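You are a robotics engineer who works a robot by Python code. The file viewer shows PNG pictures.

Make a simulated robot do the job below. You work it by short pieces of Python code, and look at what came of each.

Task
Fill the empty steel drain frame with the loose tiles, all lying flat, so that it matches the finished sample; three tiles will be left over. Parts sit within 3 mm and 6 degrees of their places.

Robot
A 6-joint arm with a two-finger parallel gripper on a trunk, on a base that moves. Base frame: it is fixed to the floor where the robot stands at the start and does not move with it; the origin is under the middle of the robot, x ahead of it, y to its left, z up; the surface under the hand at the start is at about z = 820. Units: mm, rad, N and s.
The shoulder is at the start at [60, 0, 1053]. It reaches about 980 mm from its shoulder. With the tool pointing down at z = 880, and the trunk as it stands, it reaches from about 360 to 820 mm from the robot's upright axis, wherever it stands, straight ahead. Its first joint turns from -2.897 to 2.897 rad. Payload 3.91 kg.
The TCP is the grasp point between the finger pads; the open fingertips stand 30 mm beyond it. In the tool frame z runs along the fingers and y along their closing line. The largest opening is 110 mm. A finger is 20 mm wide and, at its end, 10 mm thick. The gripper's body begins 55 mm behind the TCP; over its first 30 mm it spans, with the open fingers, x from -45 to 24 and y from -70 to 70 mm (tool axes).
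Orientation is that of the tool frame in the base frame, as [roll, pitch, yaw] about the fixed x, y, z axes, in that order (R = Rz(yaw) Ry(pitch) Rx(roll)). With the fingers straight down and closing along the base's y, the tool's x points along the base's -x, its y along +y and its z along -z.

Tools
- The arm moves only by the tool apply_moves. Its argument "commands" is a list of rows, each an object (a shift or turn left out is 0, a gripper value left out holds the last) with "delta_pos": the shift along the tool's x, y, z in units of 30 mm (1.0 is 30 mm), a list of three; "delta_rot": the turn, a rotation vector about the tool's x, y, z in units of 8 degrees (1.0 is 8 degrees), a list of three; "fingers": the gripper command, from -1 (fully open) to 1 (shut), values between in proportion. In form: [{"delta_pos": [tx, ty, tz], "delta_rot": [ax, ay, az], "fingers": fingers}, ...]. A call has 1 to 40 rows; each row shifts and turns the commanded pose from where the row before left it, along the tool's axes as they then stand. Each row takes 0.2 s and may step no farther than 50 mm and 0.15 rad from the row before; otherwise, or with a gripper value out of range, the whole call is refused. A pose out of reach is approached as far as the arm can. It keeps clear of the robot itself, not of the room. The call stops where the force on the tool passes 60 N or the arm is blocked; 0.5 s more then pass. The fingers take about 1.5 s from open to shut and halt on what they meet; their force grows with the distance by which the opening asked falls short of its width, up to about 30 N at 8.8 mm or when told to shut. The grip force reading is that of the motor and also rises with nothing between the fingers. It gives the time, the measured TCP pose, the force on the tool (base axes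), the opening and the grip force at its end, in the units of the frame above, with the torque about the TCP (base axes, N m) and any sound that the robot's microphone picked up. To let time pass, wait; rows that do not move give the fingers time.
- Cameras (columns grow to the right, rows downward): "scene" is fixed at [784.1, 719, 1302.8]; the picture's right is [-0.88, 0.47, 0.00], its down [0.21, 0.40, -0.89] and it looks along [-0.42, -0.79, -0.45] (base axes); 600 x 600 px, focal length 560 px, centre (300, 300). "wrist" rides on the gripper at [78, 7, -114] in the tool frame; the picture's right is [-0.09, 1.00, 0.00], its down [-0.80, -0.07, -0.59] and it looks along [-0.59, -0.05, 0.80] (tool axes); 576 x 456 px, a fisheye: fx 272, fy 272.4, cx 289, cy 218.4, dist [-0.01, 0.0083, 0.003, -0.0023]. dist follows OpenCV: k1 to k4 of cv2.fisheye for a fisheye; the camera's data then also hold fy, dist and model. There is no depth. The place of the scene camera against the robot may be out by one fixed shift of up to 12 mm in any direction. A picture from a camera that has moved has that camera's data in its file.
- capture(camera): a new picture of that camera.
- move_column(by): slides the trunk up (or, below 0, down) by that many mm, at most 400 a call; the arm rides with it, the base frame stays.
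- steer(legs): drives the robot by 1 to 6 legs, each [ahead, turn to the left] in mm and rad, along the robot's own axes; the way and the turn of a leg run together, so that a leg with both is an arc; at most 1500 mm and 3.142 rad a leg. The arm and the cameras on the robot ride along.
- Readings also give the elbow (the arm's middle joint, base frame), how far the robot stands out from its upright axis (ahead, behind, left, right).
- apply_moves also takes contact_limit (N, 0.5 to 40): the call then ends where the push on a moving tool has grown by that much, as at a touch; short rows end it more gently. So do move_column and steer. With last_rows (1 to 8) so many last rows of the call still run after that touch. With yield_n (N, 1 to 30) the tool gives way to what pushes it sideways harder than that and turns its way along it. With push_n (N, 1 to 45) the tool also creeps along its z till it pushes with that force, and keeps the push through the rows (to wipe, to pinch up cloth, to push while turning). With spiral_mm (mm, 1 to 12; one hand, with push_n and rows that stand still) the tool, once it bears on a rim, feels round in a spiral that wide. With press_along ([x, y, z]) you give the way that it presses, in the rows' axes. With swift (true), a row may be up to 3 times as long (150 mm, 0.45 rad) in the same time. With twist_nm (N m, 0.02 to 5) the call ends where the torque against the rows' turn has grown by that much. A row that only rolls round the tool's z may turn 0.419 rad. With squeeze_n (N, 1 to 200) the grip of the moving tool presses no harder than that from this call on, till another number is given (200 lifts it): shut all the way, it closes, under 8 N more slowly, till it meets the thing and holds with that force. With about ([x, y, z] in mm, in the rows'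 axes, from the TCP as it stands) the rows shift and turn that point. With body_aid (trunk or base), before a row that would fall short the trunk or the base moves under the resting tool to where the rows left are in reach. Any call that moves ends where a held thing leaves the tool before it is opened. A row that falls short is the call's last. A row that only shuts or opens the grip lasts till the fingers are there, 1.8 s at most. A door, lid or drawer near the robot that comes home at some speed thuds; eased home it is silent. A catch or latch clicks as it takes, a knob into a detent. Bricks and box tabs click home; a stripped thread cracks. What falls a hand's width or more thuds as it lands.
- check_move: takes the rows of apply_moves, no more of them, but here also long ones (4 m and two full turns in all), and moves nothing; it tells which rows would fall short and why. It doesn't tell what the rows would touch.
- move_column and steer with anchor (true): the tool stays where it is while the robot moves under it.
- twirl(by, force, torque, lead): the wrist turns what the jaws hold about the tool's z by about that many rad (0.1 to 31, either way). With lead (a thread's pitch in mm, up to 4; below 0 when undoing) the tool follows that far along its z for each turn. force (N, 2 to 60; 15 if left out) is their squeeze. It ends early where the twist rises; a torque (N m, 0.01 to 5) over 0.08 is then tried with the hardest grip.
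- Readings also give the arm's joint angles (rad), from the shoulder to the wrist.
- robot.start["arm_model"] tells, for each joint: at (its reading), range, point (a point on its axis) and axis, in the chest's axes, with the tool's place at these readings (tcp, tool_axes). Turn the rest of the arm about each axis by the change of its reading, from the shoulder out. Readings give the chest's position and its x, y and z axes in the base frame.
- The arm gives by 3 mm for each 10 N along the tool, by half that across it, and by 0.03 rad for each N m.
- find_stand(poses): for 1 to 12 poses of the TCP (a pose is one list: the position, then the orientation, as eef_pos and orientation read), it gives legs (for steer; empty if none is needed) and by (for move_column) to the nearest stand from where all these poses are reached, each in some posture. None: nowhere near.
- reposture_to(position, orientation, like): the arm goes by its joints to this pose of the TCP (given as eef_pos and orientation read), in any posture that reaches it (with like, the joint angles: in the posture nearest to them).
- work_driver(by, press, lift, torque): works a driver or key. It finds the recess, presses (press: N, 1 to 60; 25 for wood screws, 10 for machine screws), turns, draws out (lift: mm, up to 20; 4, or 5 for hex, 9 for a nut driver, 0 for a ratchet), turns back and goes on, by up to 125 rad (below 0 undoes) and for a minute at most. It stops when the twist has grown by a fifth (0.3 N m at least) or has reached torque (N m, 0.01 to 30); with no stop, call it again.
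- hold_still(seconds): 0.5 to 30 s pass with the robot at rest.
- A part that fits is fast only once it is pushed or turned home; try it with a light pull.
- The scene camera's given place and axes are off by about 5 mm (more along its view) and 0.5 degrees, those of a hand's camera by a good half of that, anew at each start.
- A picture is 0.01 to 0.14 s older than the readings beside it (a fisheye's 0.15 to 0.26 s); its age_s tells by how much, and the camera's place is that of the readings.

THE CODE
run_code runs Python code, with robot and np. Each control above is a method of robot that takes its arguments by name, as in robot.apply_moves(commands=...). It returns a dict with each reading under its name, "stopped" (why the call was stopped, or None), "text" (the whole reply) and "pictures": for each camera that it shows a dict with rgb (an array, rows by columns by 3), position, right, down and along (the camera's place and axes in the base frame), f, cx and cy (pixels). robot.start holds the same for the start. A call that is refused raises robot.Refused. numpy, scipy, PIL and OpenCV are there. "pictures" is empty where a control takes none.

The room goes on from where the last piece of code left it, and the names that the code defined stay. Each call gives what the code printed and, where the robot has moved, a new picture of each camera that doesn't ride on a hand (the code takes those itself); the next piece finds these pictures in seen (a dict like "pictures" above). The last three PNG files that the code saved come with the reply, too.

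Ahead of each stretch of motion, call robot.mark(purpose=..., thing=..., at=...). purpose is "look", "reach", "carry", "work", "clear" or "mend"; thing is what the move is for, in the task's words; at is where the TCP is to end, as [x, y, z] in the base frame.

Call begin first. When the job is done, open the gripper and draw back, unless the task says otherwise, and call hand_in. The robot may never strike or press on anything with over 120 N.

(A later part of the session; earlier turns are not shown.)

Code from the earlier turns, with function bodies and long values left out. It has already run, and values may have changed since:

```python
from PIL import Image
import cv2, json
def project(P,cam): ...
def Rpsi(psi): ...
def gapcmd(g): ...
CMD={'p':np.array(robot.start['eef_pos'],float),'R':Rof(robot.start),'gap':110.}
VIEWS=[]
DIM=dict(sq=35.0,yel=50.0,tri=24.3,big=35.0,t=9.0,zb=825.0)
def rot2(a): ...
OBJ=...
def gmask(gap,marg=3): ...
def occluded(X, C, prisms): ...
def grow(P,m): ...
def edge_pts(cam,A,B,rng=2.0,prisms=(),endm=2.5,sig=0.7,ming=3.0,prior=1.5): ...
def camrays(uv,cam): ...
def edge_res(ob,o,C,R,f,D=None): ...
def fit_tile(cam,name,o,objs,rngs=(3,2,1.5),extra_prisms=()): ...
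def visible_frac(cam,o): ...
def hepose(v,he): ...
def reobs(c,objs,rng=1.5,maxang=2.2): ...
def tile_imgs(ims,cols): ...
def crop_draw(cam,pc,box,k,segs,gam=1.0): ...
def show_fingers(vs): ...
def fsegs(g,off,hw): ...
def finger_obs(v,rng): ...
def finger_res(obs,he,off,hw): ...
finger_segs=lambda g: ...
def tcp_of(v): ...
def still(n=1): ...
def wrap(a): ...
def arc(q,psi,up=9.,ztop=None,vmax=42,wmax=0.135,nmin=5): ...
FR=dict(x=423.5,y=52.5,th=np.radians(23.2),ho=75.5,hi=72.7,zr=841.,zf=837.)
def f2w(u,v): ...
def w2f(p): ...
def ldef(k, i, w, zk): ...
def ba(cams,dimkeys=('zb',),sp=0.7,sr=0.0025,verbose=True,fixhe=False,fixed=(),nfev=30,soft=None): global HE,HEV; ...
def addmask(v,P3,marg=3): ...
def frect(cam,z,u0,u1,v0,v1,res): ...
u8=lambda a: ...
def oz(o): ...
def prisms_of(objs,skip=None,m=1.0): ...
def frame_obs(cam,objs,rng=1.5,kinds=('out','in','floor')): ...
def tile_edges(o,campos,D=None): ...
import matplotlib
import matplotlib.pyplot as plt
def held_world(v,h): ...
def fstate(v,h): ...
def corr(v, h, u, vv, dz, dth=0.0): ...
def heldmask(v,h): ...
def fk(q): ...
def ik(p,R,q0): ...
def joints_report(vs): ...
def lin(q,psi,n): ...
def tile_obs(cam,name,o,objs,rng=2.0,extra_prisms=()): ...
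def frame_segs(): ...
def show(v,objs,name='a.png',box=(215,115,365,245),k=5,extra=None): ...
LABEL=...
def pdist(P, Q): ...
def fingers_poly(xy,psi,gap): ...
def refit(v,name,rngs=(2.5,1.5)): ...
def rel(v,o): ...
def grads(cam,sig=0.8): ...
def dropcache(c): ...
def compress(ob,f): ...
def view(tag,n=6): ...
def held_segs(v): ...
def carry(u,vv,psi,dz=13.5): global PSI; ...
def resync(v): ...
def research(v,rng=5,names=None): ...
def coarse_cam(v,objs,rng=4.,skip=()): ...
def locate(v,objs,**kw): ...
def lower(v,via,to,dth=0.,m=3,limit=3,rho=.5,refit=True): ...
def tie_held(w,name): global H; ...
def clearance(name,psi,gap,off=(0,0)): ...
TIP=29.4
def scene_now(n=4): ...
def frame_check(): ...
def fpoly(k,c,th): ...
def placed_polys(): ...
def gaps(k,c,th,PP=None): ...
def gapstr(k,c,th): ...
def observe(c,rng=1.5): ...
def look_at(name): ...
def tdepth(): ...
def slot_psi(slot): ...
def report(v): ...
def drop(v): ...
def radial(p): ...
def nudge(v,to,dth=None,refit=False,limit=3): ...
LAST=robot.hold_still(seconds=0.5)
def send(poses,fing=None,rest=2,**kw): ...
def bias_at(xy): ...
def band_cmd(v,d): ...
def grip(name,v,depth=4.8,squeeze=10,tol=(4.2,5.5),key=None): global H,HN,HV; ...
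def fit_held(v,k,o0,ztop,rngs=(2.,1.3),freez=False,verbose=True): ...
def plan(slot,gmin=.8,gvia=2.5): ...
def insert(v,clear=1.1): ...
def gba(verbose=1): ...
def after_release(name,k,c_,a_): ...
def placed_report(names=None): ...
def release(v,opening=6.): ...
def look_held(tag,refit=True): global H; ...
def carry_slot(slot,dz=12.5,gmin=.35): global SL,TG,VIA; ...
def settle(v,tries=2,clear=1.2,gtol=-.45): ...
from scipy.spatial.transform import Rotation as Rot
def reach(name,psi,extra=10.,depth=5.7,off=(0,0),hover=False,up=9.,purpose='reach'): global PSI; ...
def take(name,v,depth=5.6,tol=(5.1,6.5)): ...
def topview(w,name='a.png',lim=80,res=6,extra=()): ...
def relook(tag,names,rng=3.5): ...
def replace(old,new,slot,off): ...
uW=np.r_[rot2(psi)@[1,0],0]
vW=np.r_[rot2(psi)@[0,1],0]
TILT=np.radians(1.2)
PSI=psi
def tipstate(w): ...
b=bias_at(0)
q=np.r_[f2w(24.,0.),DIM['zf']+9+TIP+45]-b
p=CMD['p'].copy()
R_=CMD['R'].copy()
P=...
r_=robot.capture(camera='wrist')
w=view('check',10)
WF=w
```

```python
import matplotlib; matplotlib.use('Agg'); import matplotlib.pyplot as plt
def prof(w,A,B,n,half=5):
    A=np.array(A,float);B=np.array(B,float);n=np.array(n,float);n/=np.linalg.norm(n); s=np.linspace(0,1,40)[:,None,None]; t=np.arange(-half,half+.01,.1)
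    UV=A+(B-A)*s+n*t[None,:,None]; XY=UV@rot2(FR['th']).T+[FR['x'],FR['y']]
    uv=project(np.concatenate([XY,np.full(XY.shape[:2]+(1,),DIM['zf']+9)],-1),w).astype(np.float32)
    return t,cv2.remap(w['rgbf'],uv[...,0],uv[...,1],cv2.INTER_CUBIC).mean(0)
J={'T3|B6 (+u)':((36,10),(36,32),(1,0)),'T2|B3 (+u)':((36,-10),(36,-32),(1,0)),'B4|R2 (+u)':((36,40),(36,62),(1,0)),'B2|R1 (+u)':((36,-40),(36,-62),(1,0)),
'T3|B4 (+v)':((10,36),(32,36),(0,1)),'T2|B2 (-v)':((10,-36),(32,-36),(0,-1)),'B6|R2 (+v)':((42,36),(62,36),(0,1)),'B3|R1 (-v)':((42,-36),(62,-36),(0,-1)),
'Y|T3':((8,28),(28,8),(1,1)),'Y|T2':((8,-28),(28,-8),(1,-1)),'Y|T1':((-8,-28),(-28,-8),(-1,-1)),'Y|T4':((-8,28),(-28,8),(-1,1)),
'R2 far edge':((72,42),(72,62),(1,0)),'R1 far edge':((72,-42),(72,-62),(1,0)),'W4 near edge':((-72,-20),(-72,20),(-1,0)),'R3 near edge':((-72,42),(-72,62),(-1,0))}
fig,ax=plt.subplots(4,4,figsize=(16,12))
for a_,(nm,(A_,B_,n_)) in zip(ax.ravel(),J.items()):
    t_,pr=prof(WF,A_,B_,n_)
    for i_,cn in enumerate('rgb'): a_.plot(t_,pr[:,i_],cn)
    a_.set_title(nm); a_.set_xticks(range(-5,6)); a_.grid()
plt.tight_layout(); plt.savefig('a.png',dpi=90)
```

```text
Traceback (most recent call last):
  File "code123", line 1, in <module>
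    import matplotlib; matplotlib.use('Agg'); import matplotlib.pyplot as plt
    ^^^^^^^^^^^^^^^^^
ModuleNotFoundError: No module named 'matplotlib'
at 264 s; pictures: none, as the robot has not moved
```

```python
def prof(w,A,B,n,half=5):
    A=np.array(A,float);B=np.array(B,float);n=np.array(n,float);n/=np.linalg.norm(n); s=np.linspace(0,1,40)[:,None,None]; t=np.arange(-half,half+.01,.1)
    UV=A+(B-A)*s+n*t[None,:,None]; XY=UV@rot2(FR['th']).T+[FR['x'],FR['y']]
    uv=project(np.concatenate([XY,np.full(XY.shape[:2]+(1,),DIM['zf']+9)],-1),w).astype(np.float32)
    return t,cv2.remap(w['rgbf'],uv[...,0],uv[...,1],cv2.INTER_CUBIC).mean(0)
J={'T3|B6 (+u)':((36,10),(36,32),(1,0)),'T2|B3 (+u)':((36,-10),(36,-32),(1,0)),'B4|R2 (+u)':((36,40),(36,62),(1,0)),'B2|R1 (+u)':((36,-40),(36,-62),(1,0)),
'T3|B4 (+v)':((10,36),(32,36),(0,1)),'T2|B2 (-v)':((10,-36),(32,-36),(0,-1)),'B6|R2 (+v)':((42,36),(62,36),(0,1)),'B3|R1 (-v)':((42,-36),(62,-36),(0,-1)),
'Y|T3':((8,28),(28,8),(1,1)),'Y|T2':((8,-28),(28,-8),(1,-1)),'Y|T1':((-8,-28),(-28,-8),(-1,-1)),'Y|T4':((-8,28),(-28,8),(-1,1)),
'R2 far edge':((72,42),(72,62),(1,0)),'R1 far edge':((72,-42),(72,-62),(1,0)),'W4 near edge':((-72,-20),(-72,20),(-1,0)),'R3 near edge':((-72,42),(-72,62),(-1,0))}
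def profplot(w,J,name='a.png'):
    im=np.full((300*((len(J)+3)//4),1680,3),255,np.uint8)
    for k_,(nm,(A_,B_,n_)) in enumerate(J.items()):
        t_,pr=prof(w,A_,B_,n_); x0=(k_%4)*420+10; y0=(k_//4)*300+280
        for m in range(-5,6): cv2.line(im,(x0+200+40*m,y0),(x0+200+40*m,y0-255),(120,)*3 if m==0 else (215,)*3,1); cv2.putText(im,str(m),(x0+193+40*m,y0+14),0,.4,(0,0,0),1,cv2.LINE_AA)
        for i_,col in enumerate(((220,0,0),(0,160,0),(0,0,220))): cv2.polylines(im,[np.c_[x0+200+40*t_,y0-pr[:,i_]].round().astype(np.int32)],False,col,2,cv2.LINE_AA)
        cv2.putText(im,nm,(x0+5,y0-262),0,.55,(0,0,0),1,cv2.LINE_AA)
    Image.fromarray(im).save(name)
profplot(WF,J)
```

```text
at 264 s; pictures: a.png
```

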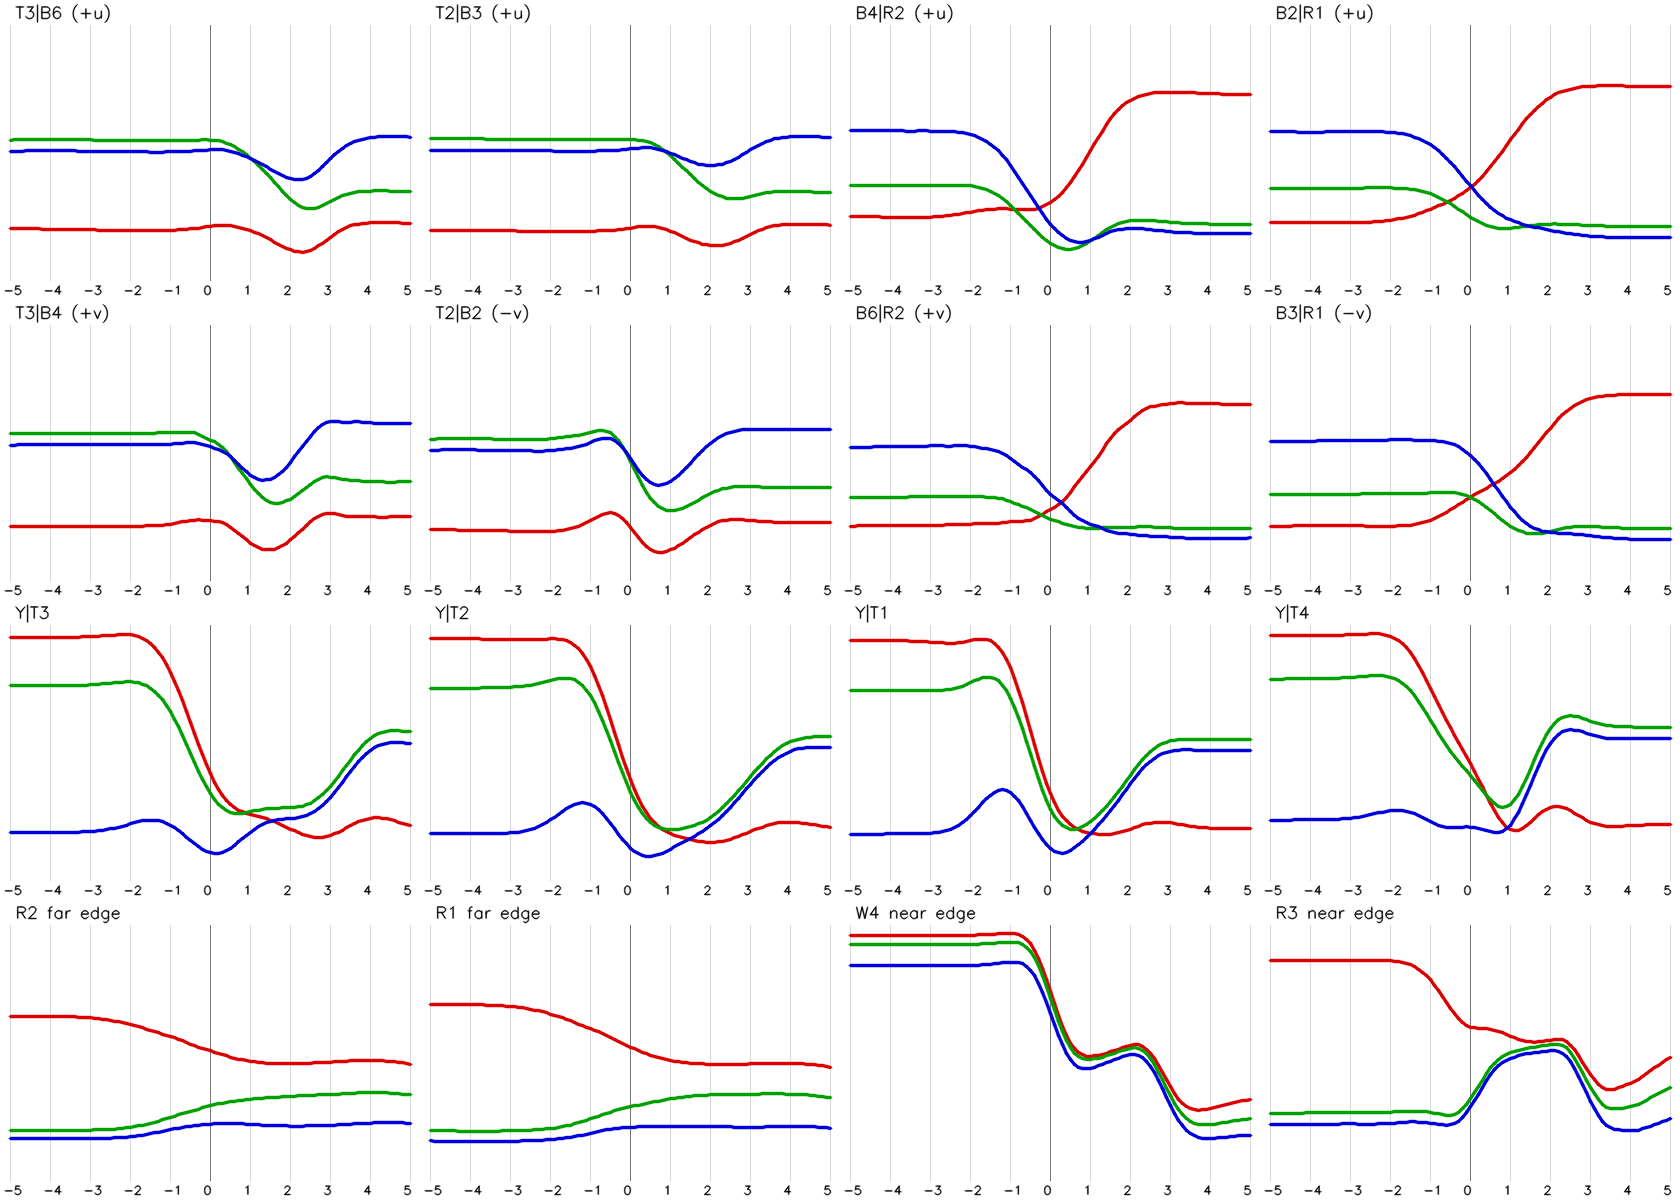

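```python
WF.pop('cmd',None); TV=np.radians(1.4); b=np.array([2.7,-1.7,1.3]); rv=vW*TV+uW*.007
q=np.r_[f2w(37.,0.),DIM['zf']+9+TIP+2.8]+uW*TIP*np.sin(TV)-b; p=CMD['p'].copy()
robot.mark(purpose='mend',thing=LABEL['B'],at=[round(x_) for x_ in q+b])
P=[(np.r_[p[:2]+(q[:2]-p[:2])*min(1,s*1.25),p[2]+(q[2]-p[2])*s],Rot.from_rotvec(rv*s).as_matrix()@Rpsi(PSI)) for s in(.08,.27,.52,.75,.9,.97,1.)]
send(P,[gapcmd(46.)]*len(P))
w=view('drag2'); locate(w,OBJ); show(w,OBJ); topview(w,'c.png',80,6); tipstate(w); print(w['gap'])
```

```text
t 266.6 n 9 pos [459.2, 68.5, 875.2] err [ 2.59 -1.43  0.39] rot err(mrad) [-3.98 -4.4   3.47] F [0.1, 0.5, -0.4] gap 70.0 0.2 stopped None
drag2 tcp [459.66  68.29 875.06] | -cmd [ 3.05 -1.63  0.24] [-2.16 -5.7   4.56] | dl [-0.45  0.06 -0.87 -0.64  1.77  1.72] n 38 med 1.04
tip u,v [37.48 -0.  ] over tops 1.75 tilt [ 2.69 20.08  4.5 ]
70.0
at 267 s; pictures: scene, a.png, c.png
```

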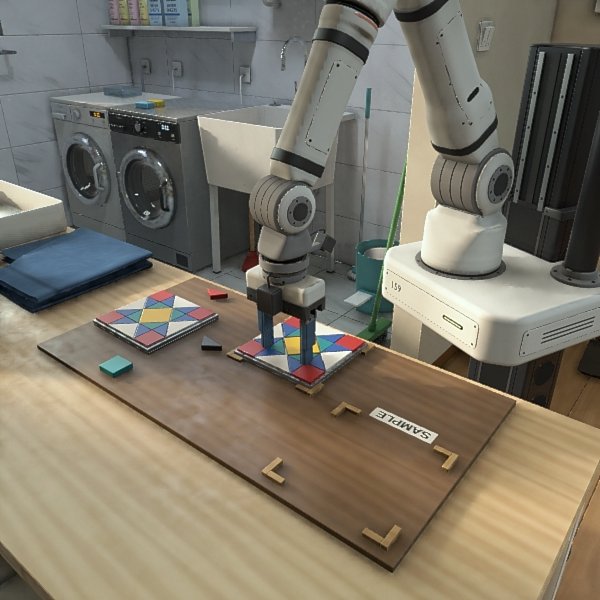

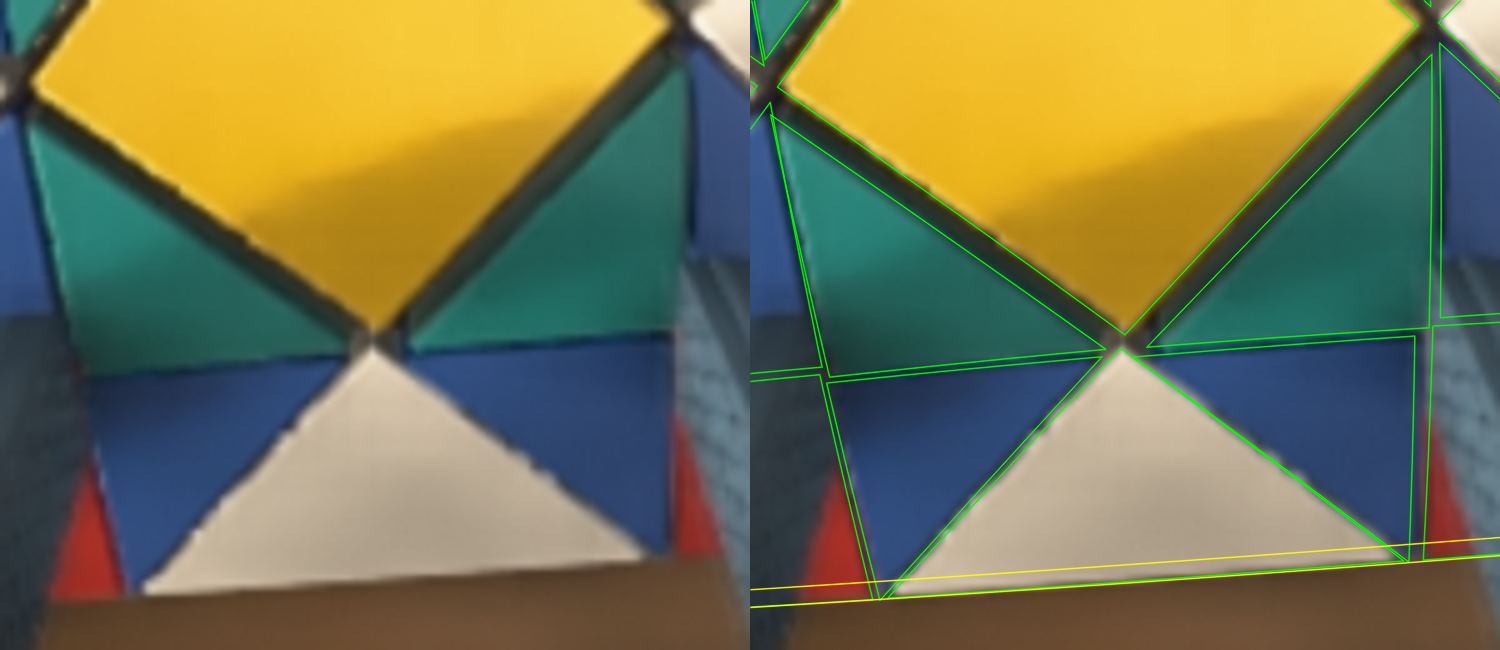

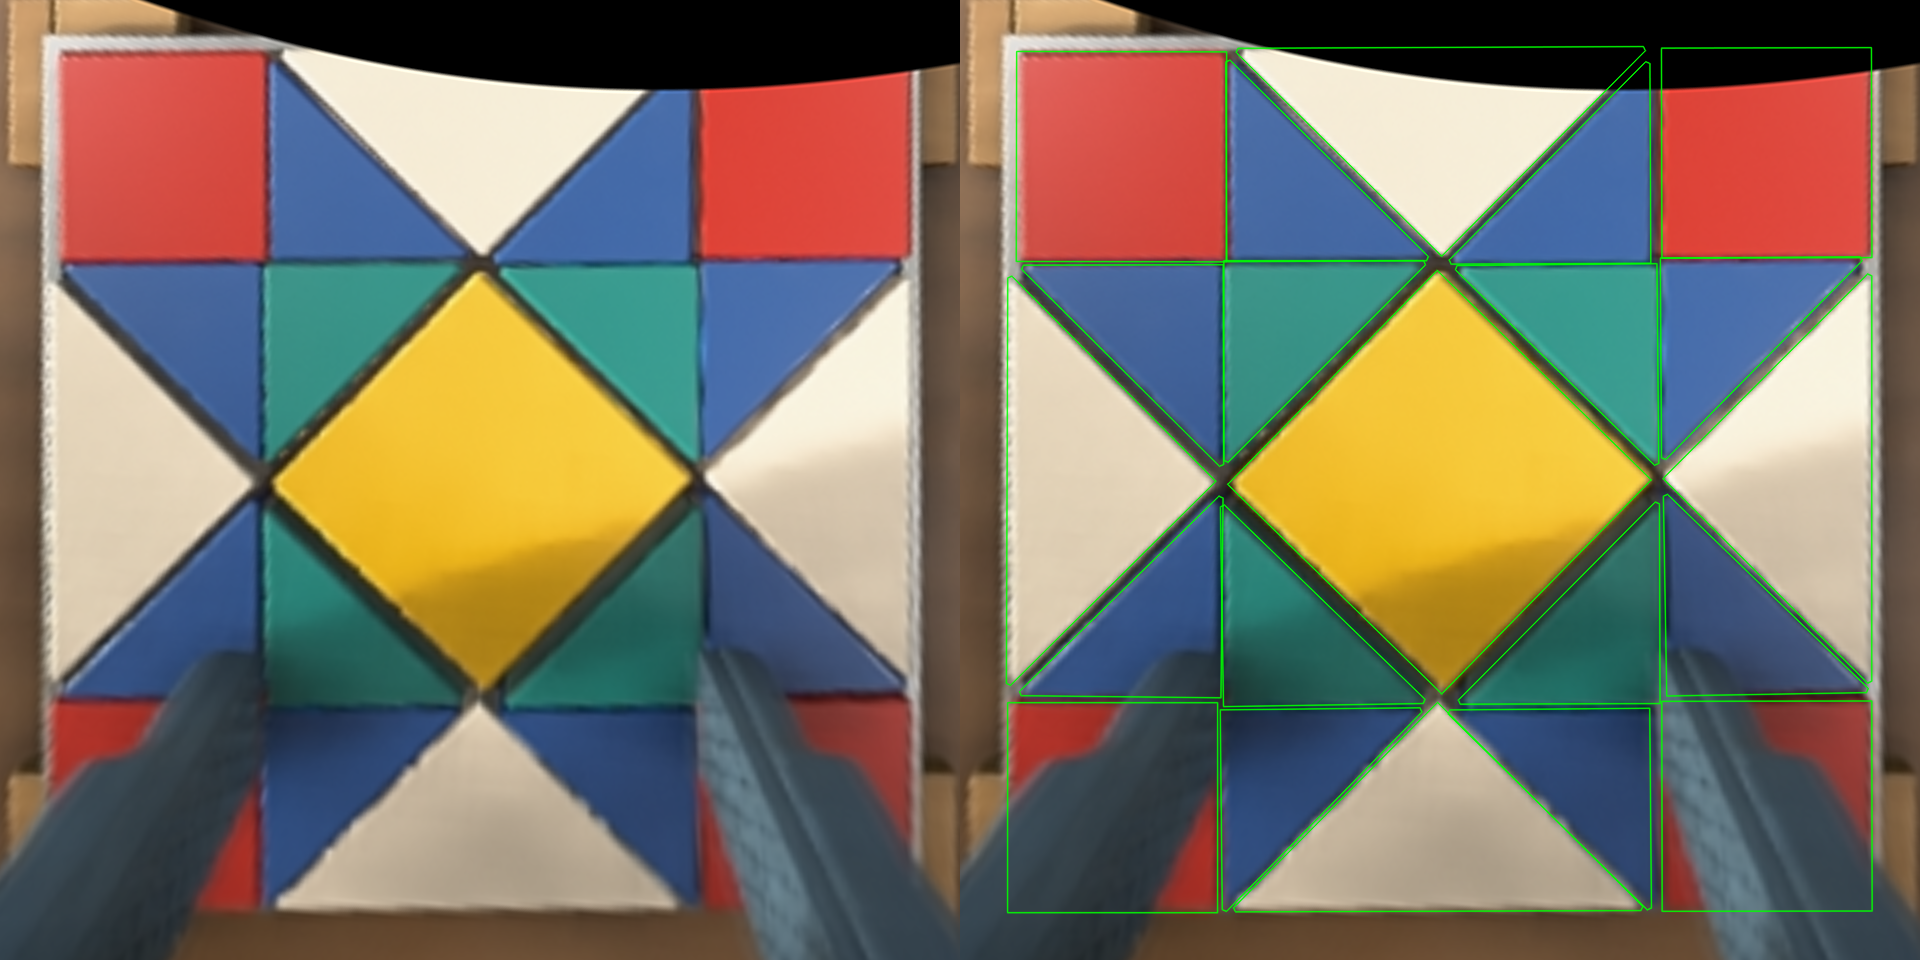

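```python
send(still(1),gapcmd(46.),rest=0)
if abs(LAST['finger_gap']-46)<1.5:
    p=CMD['p'].copy(); R_=Rot.from_rotvec(-uW*.003).as_matrix()@CMD['R']
    send([(p+np.array([0,0,-1.5])*s,R_) for s in(.6,1.)],rest=0,contact_limit=2.5)
    p=CMD['p'].copy(); R_=CMD['R'].copy()
    send([(p,R_)]*2+[(p-uW*1.9*s,R_) for s in(.33,.67,1.)],push_n=4.)
    w=view('drag3'); locate(w,{k:o for k,o in OBJ.items() if k not in('T2p','T3p','B3p','B6p')}); show(w,OBJ); topview(w,'c.png',80,6); tipstate(w)
```

```text
t 268.0 n 1 pos [459.5, 68.2, 875.3] err [ 2.89 -1.73  0.49] rot err(mrad) [-3.98 -4.4   3.47] F [0.0, 0.5, -0.3] gap 46.1 0.0 stopped None
t 268.8 n 2 pos [457.8, 67.7, 874.4] err [ 1.19 -2.23  1.09] rot err(mrad) [-1.23 -3.19  3.48] F [-1.0, -0.1, -0.3] gap 46.1 0.0 stopped None
t 270.6 n 7 pos [457.2, 67.9, 873.6] err [ 2.33 -1.27  0.29] rot err(mrad) [  0.65 -10.01   3.49] F [1.8, 0.9, 5.9] gap 46.1 0.1 stopped None
drag3 tcp [458.32  67.83 873.14] | -cmd [ 3.45 -1.34 -0.17] [ 1.62 -9.61  4.05] | dl [ 0.71 -0.18 -0.19  0.56 -0.15  1.28] n 33 med 1.03
tip u,v [36.21  0.08] over tops -0.17 tilt [ 1.61 14.99  3.98]
at 271 s; pictures: scene, a.png, c.png
```

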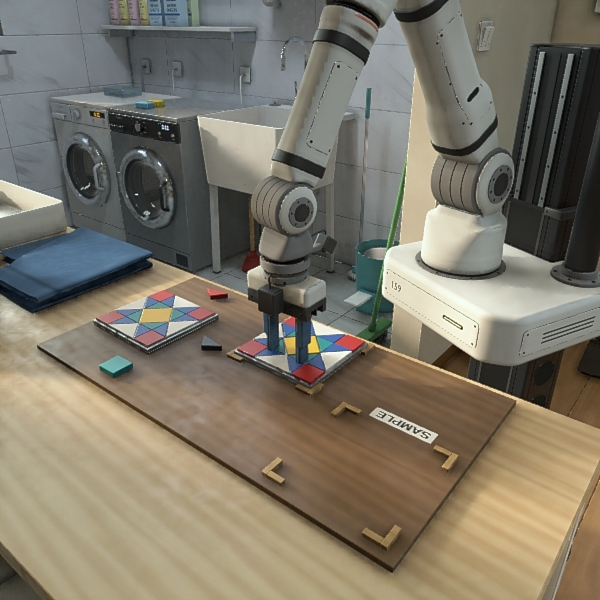

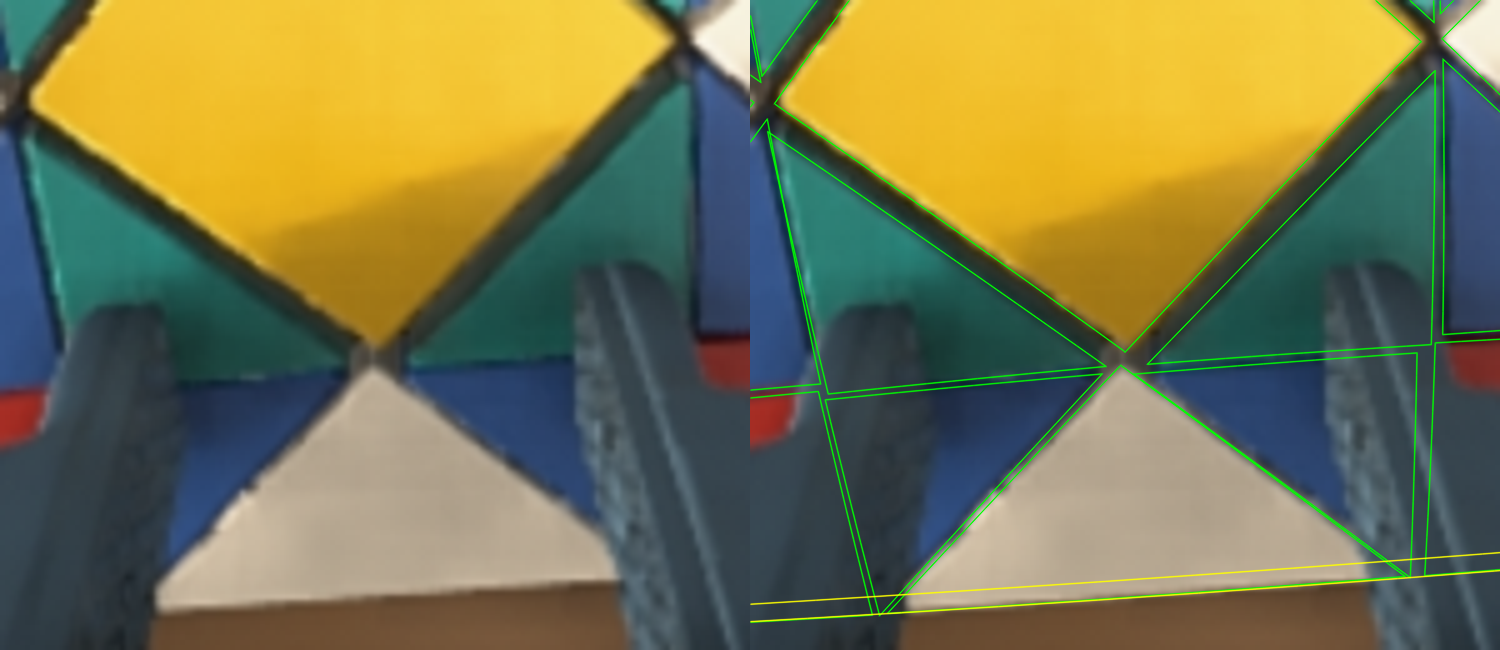

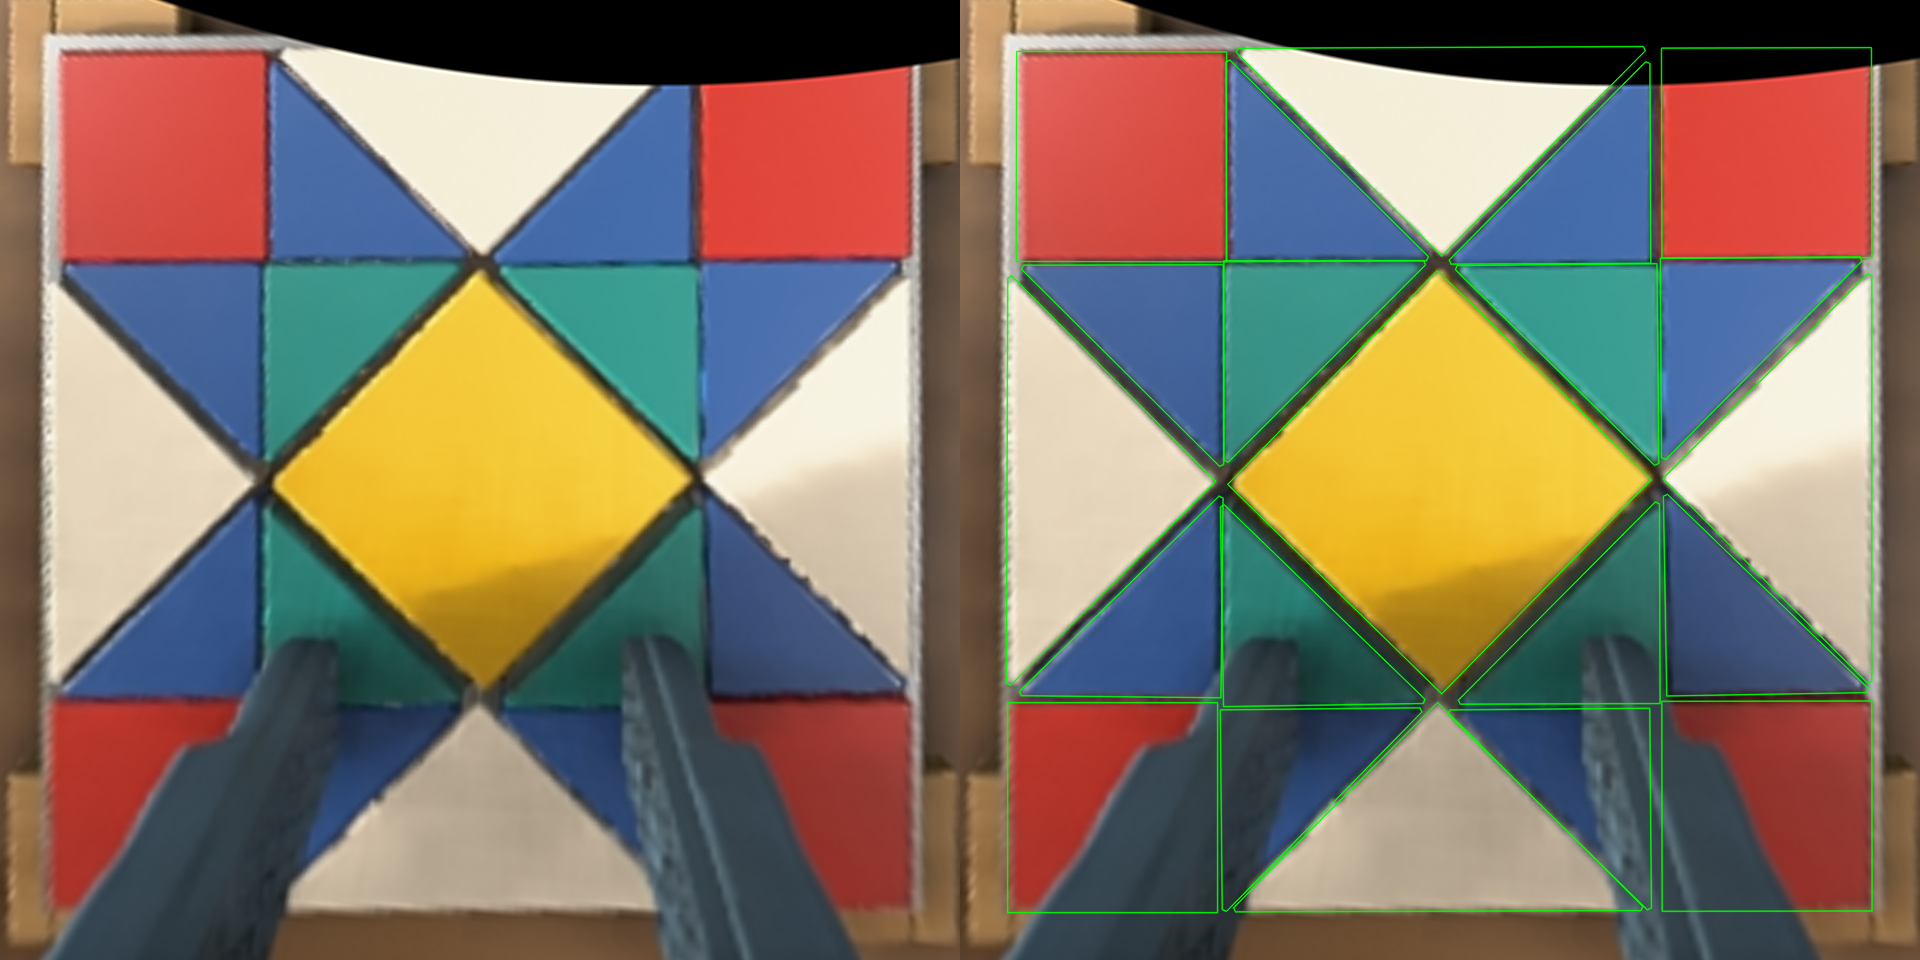

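```python
p=CMD['p'].copy(); R_=CMD['R'].copy()
send([(p-(uW*1.5+vW*.2)*s,R_) for s in(.33,.67,1.)],push_n=4.)
w=view('drag4'); locate(w,{k:o for k,o in OBJ.items() if k not in('T2p','T3p','B3p','B6p')}); show(w,OBJ); topview(w,'c.png',80,6); tipstate(w)
J2={'T3|B6 (+u)':((36,8),(36,19),(1,0)),'T2|B3 (+u)':((36,-8),(36,-19),(1,0)),'Y|T3':((8,28),(24,12),(1,1)),'Y|T2':((8,-28),(24,-12),(1,-1))}
profplot(w,J2,'b.png')
```

```text
t 272.1 n 5 pos [457.1, 67.1, 872.5] err [ 3.53 -1.29 -0.81] rot err(mrad) [  0.65 -10.01   3.49] F [2.2, 1.1, 5.0] gap 46.1 0.1 stopped None
drag4 tcp [457.12  66.8  873.18] | -cmd [ 3.55 -1.59 -0.14] [ 1.97 -9.58  3.58] | dl [-0.19 -0.03 -0.36  0.19 -0.7   1.47] n 36 med 0.94
tip u,v [34.7  -0.38] over tops -0.13 tilt [ 1.94 14.87  3.52]
at 272 s; pictures: scene, a.png, c.png, b.png
```

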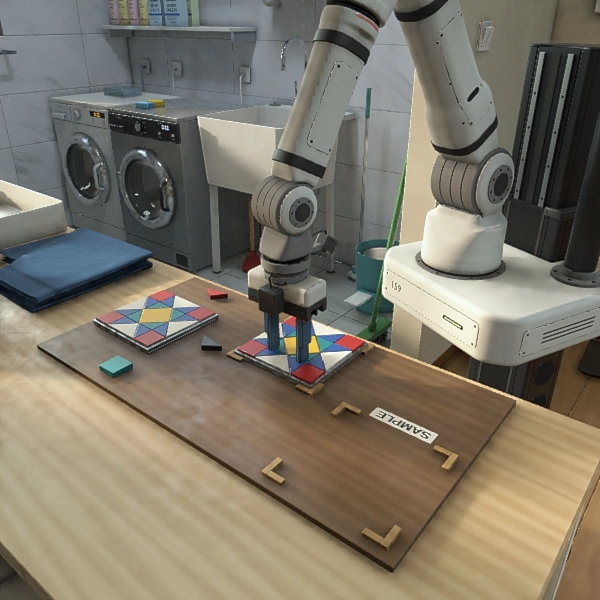

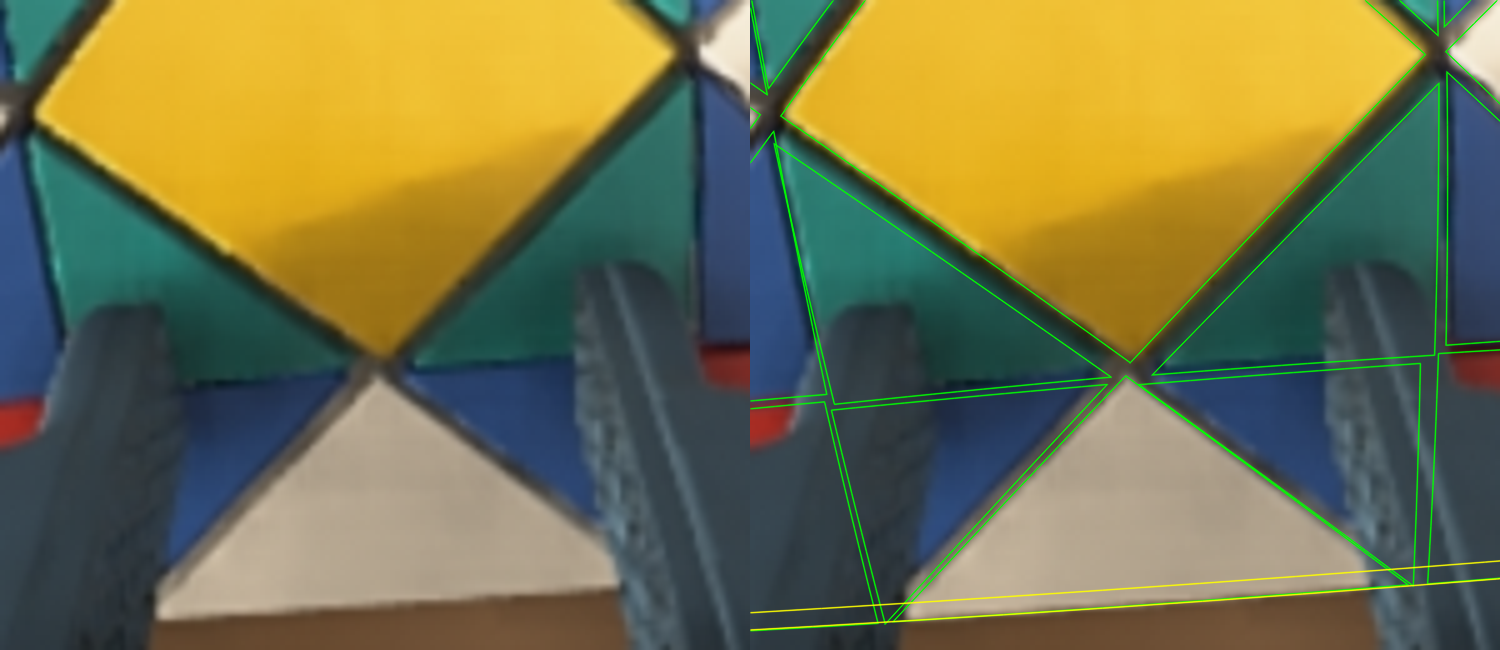

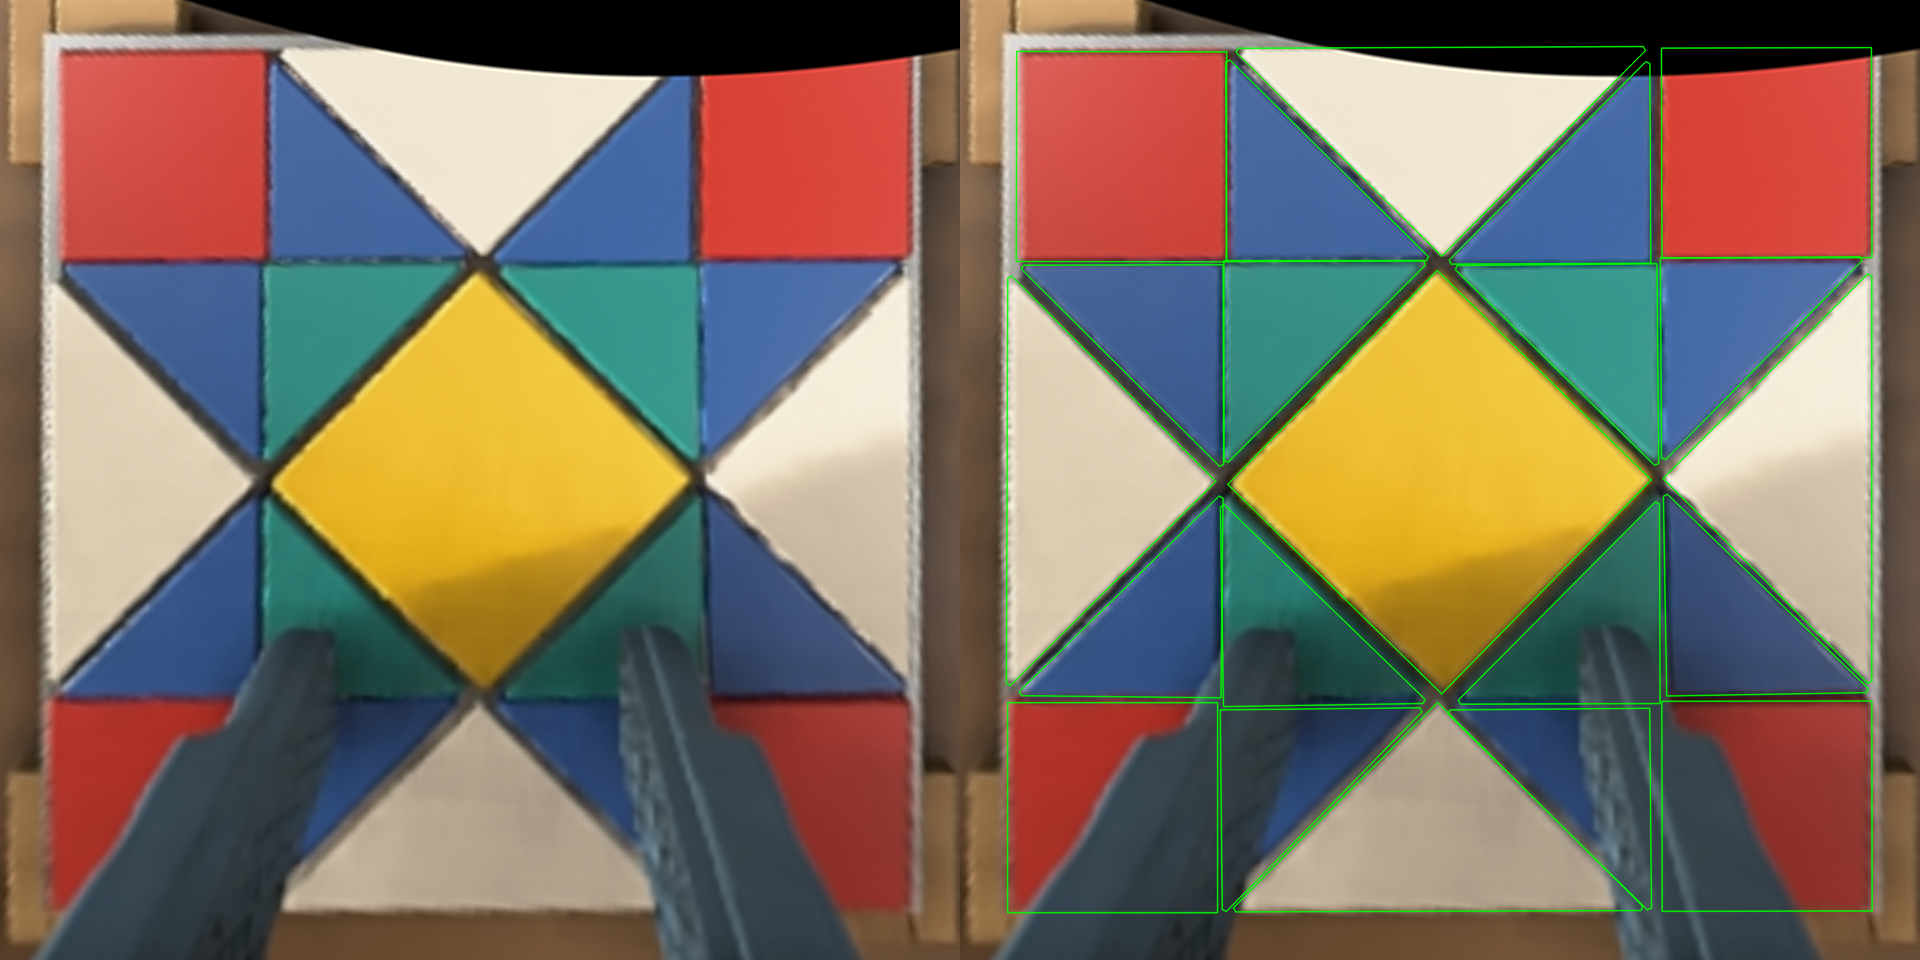

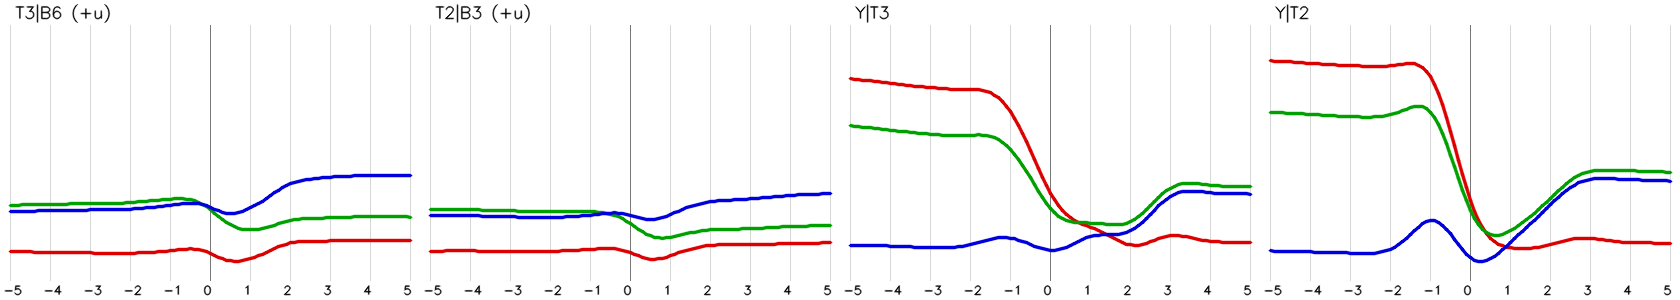

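```python
replace('T3p','T3bp','T++',(.9,1.3)); replace('T2p','T2bp','T+-',(.9,-.8)); replace('B3p','B3bp','B+-',(.1,-1.4)); replace('B6p','B6bp','B++',(.1,.1))
for w_ in VIEWS[-3:]: w_.pop('cmd',None)
p=CMD['p'].copy(); R_=CMD['R'].copy(); q=np.r_[f2w(22.,0.),DIM['zf']+9+TIP+115]-b
robot.mark(purpose='clear',thing='drain frame',at=[round(x_) for x_ in q+b])
back=Rot.from_matrix(Rpsi(PSI)@R_.T).as_rotvec()
P=[(p+[0,0,4],R_),(p+[0,0,14],R_)]+[(np.r_[p[:2]+(q[:2]-p[:2])*s,p[2]+(q[2]-p[2])*t_],Rot.from_rotvec(back*s).as_matrix()@R_) for s,t_ in((.1,.3),(.35,.53),(.65,.76),(.9,.93),(1.,1.))]
send(P,[None]*3+[-1.]*4)
w=view('final',12); locate(w,OBJ); topview(w,'c.png',80,6); WF=w; profplot(w,J,'b.png')
c=scene_now()
for n in ['Xr','Xk','Xt']:
    qq,_,r_=fit_tile(c,n,dict(OBJ[n]),OBJ,rngs=(2,1.5)); print(n,np.array([qq['x']-OBJ[n]['x'],qq['y']-OBJ[n]['y'],np.degrees(qq['th']-OBJ[n]['th'])]),round(r_,2))
s0=robot.start['pictures']['scene']['rgb']; box=(60,270,400,410)
Image.fromarray(np.vstack([np.asarray(Image.fromarray(x_).crop(box).resize((1360,560),Image.BICUBIC)) for x_ in (s0,c['rgb'])])).save('a.png')
```

```text
t 273.9 n 9 pos [444.7, 62.4, 985.0] err [ 2.5  -1.26 -2.01] rot err(mrad) [-5.93 -0.41  3.44] F [0.3, -0.2, -0.3] gap 109.6 0.1 stopped None
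final tcp [443.99  62.32 985.06] | -cmd [ 1.8  -1.33 -1.95] [-6.37 -3.2   0.9 ] | dl [-1.69  1.44 -1.22 -0.18 -1.08 -2.64] n 50 med 0.58
Xr [-0.25 -0.34 -3.02] 0.44
Xk [ 0.74 -0.47 -0.13] 0.31
Xt [-0.42  0.22 -0.47] 0.26
at 274 s; pictures: scene, c.png, b.png, a.png
```

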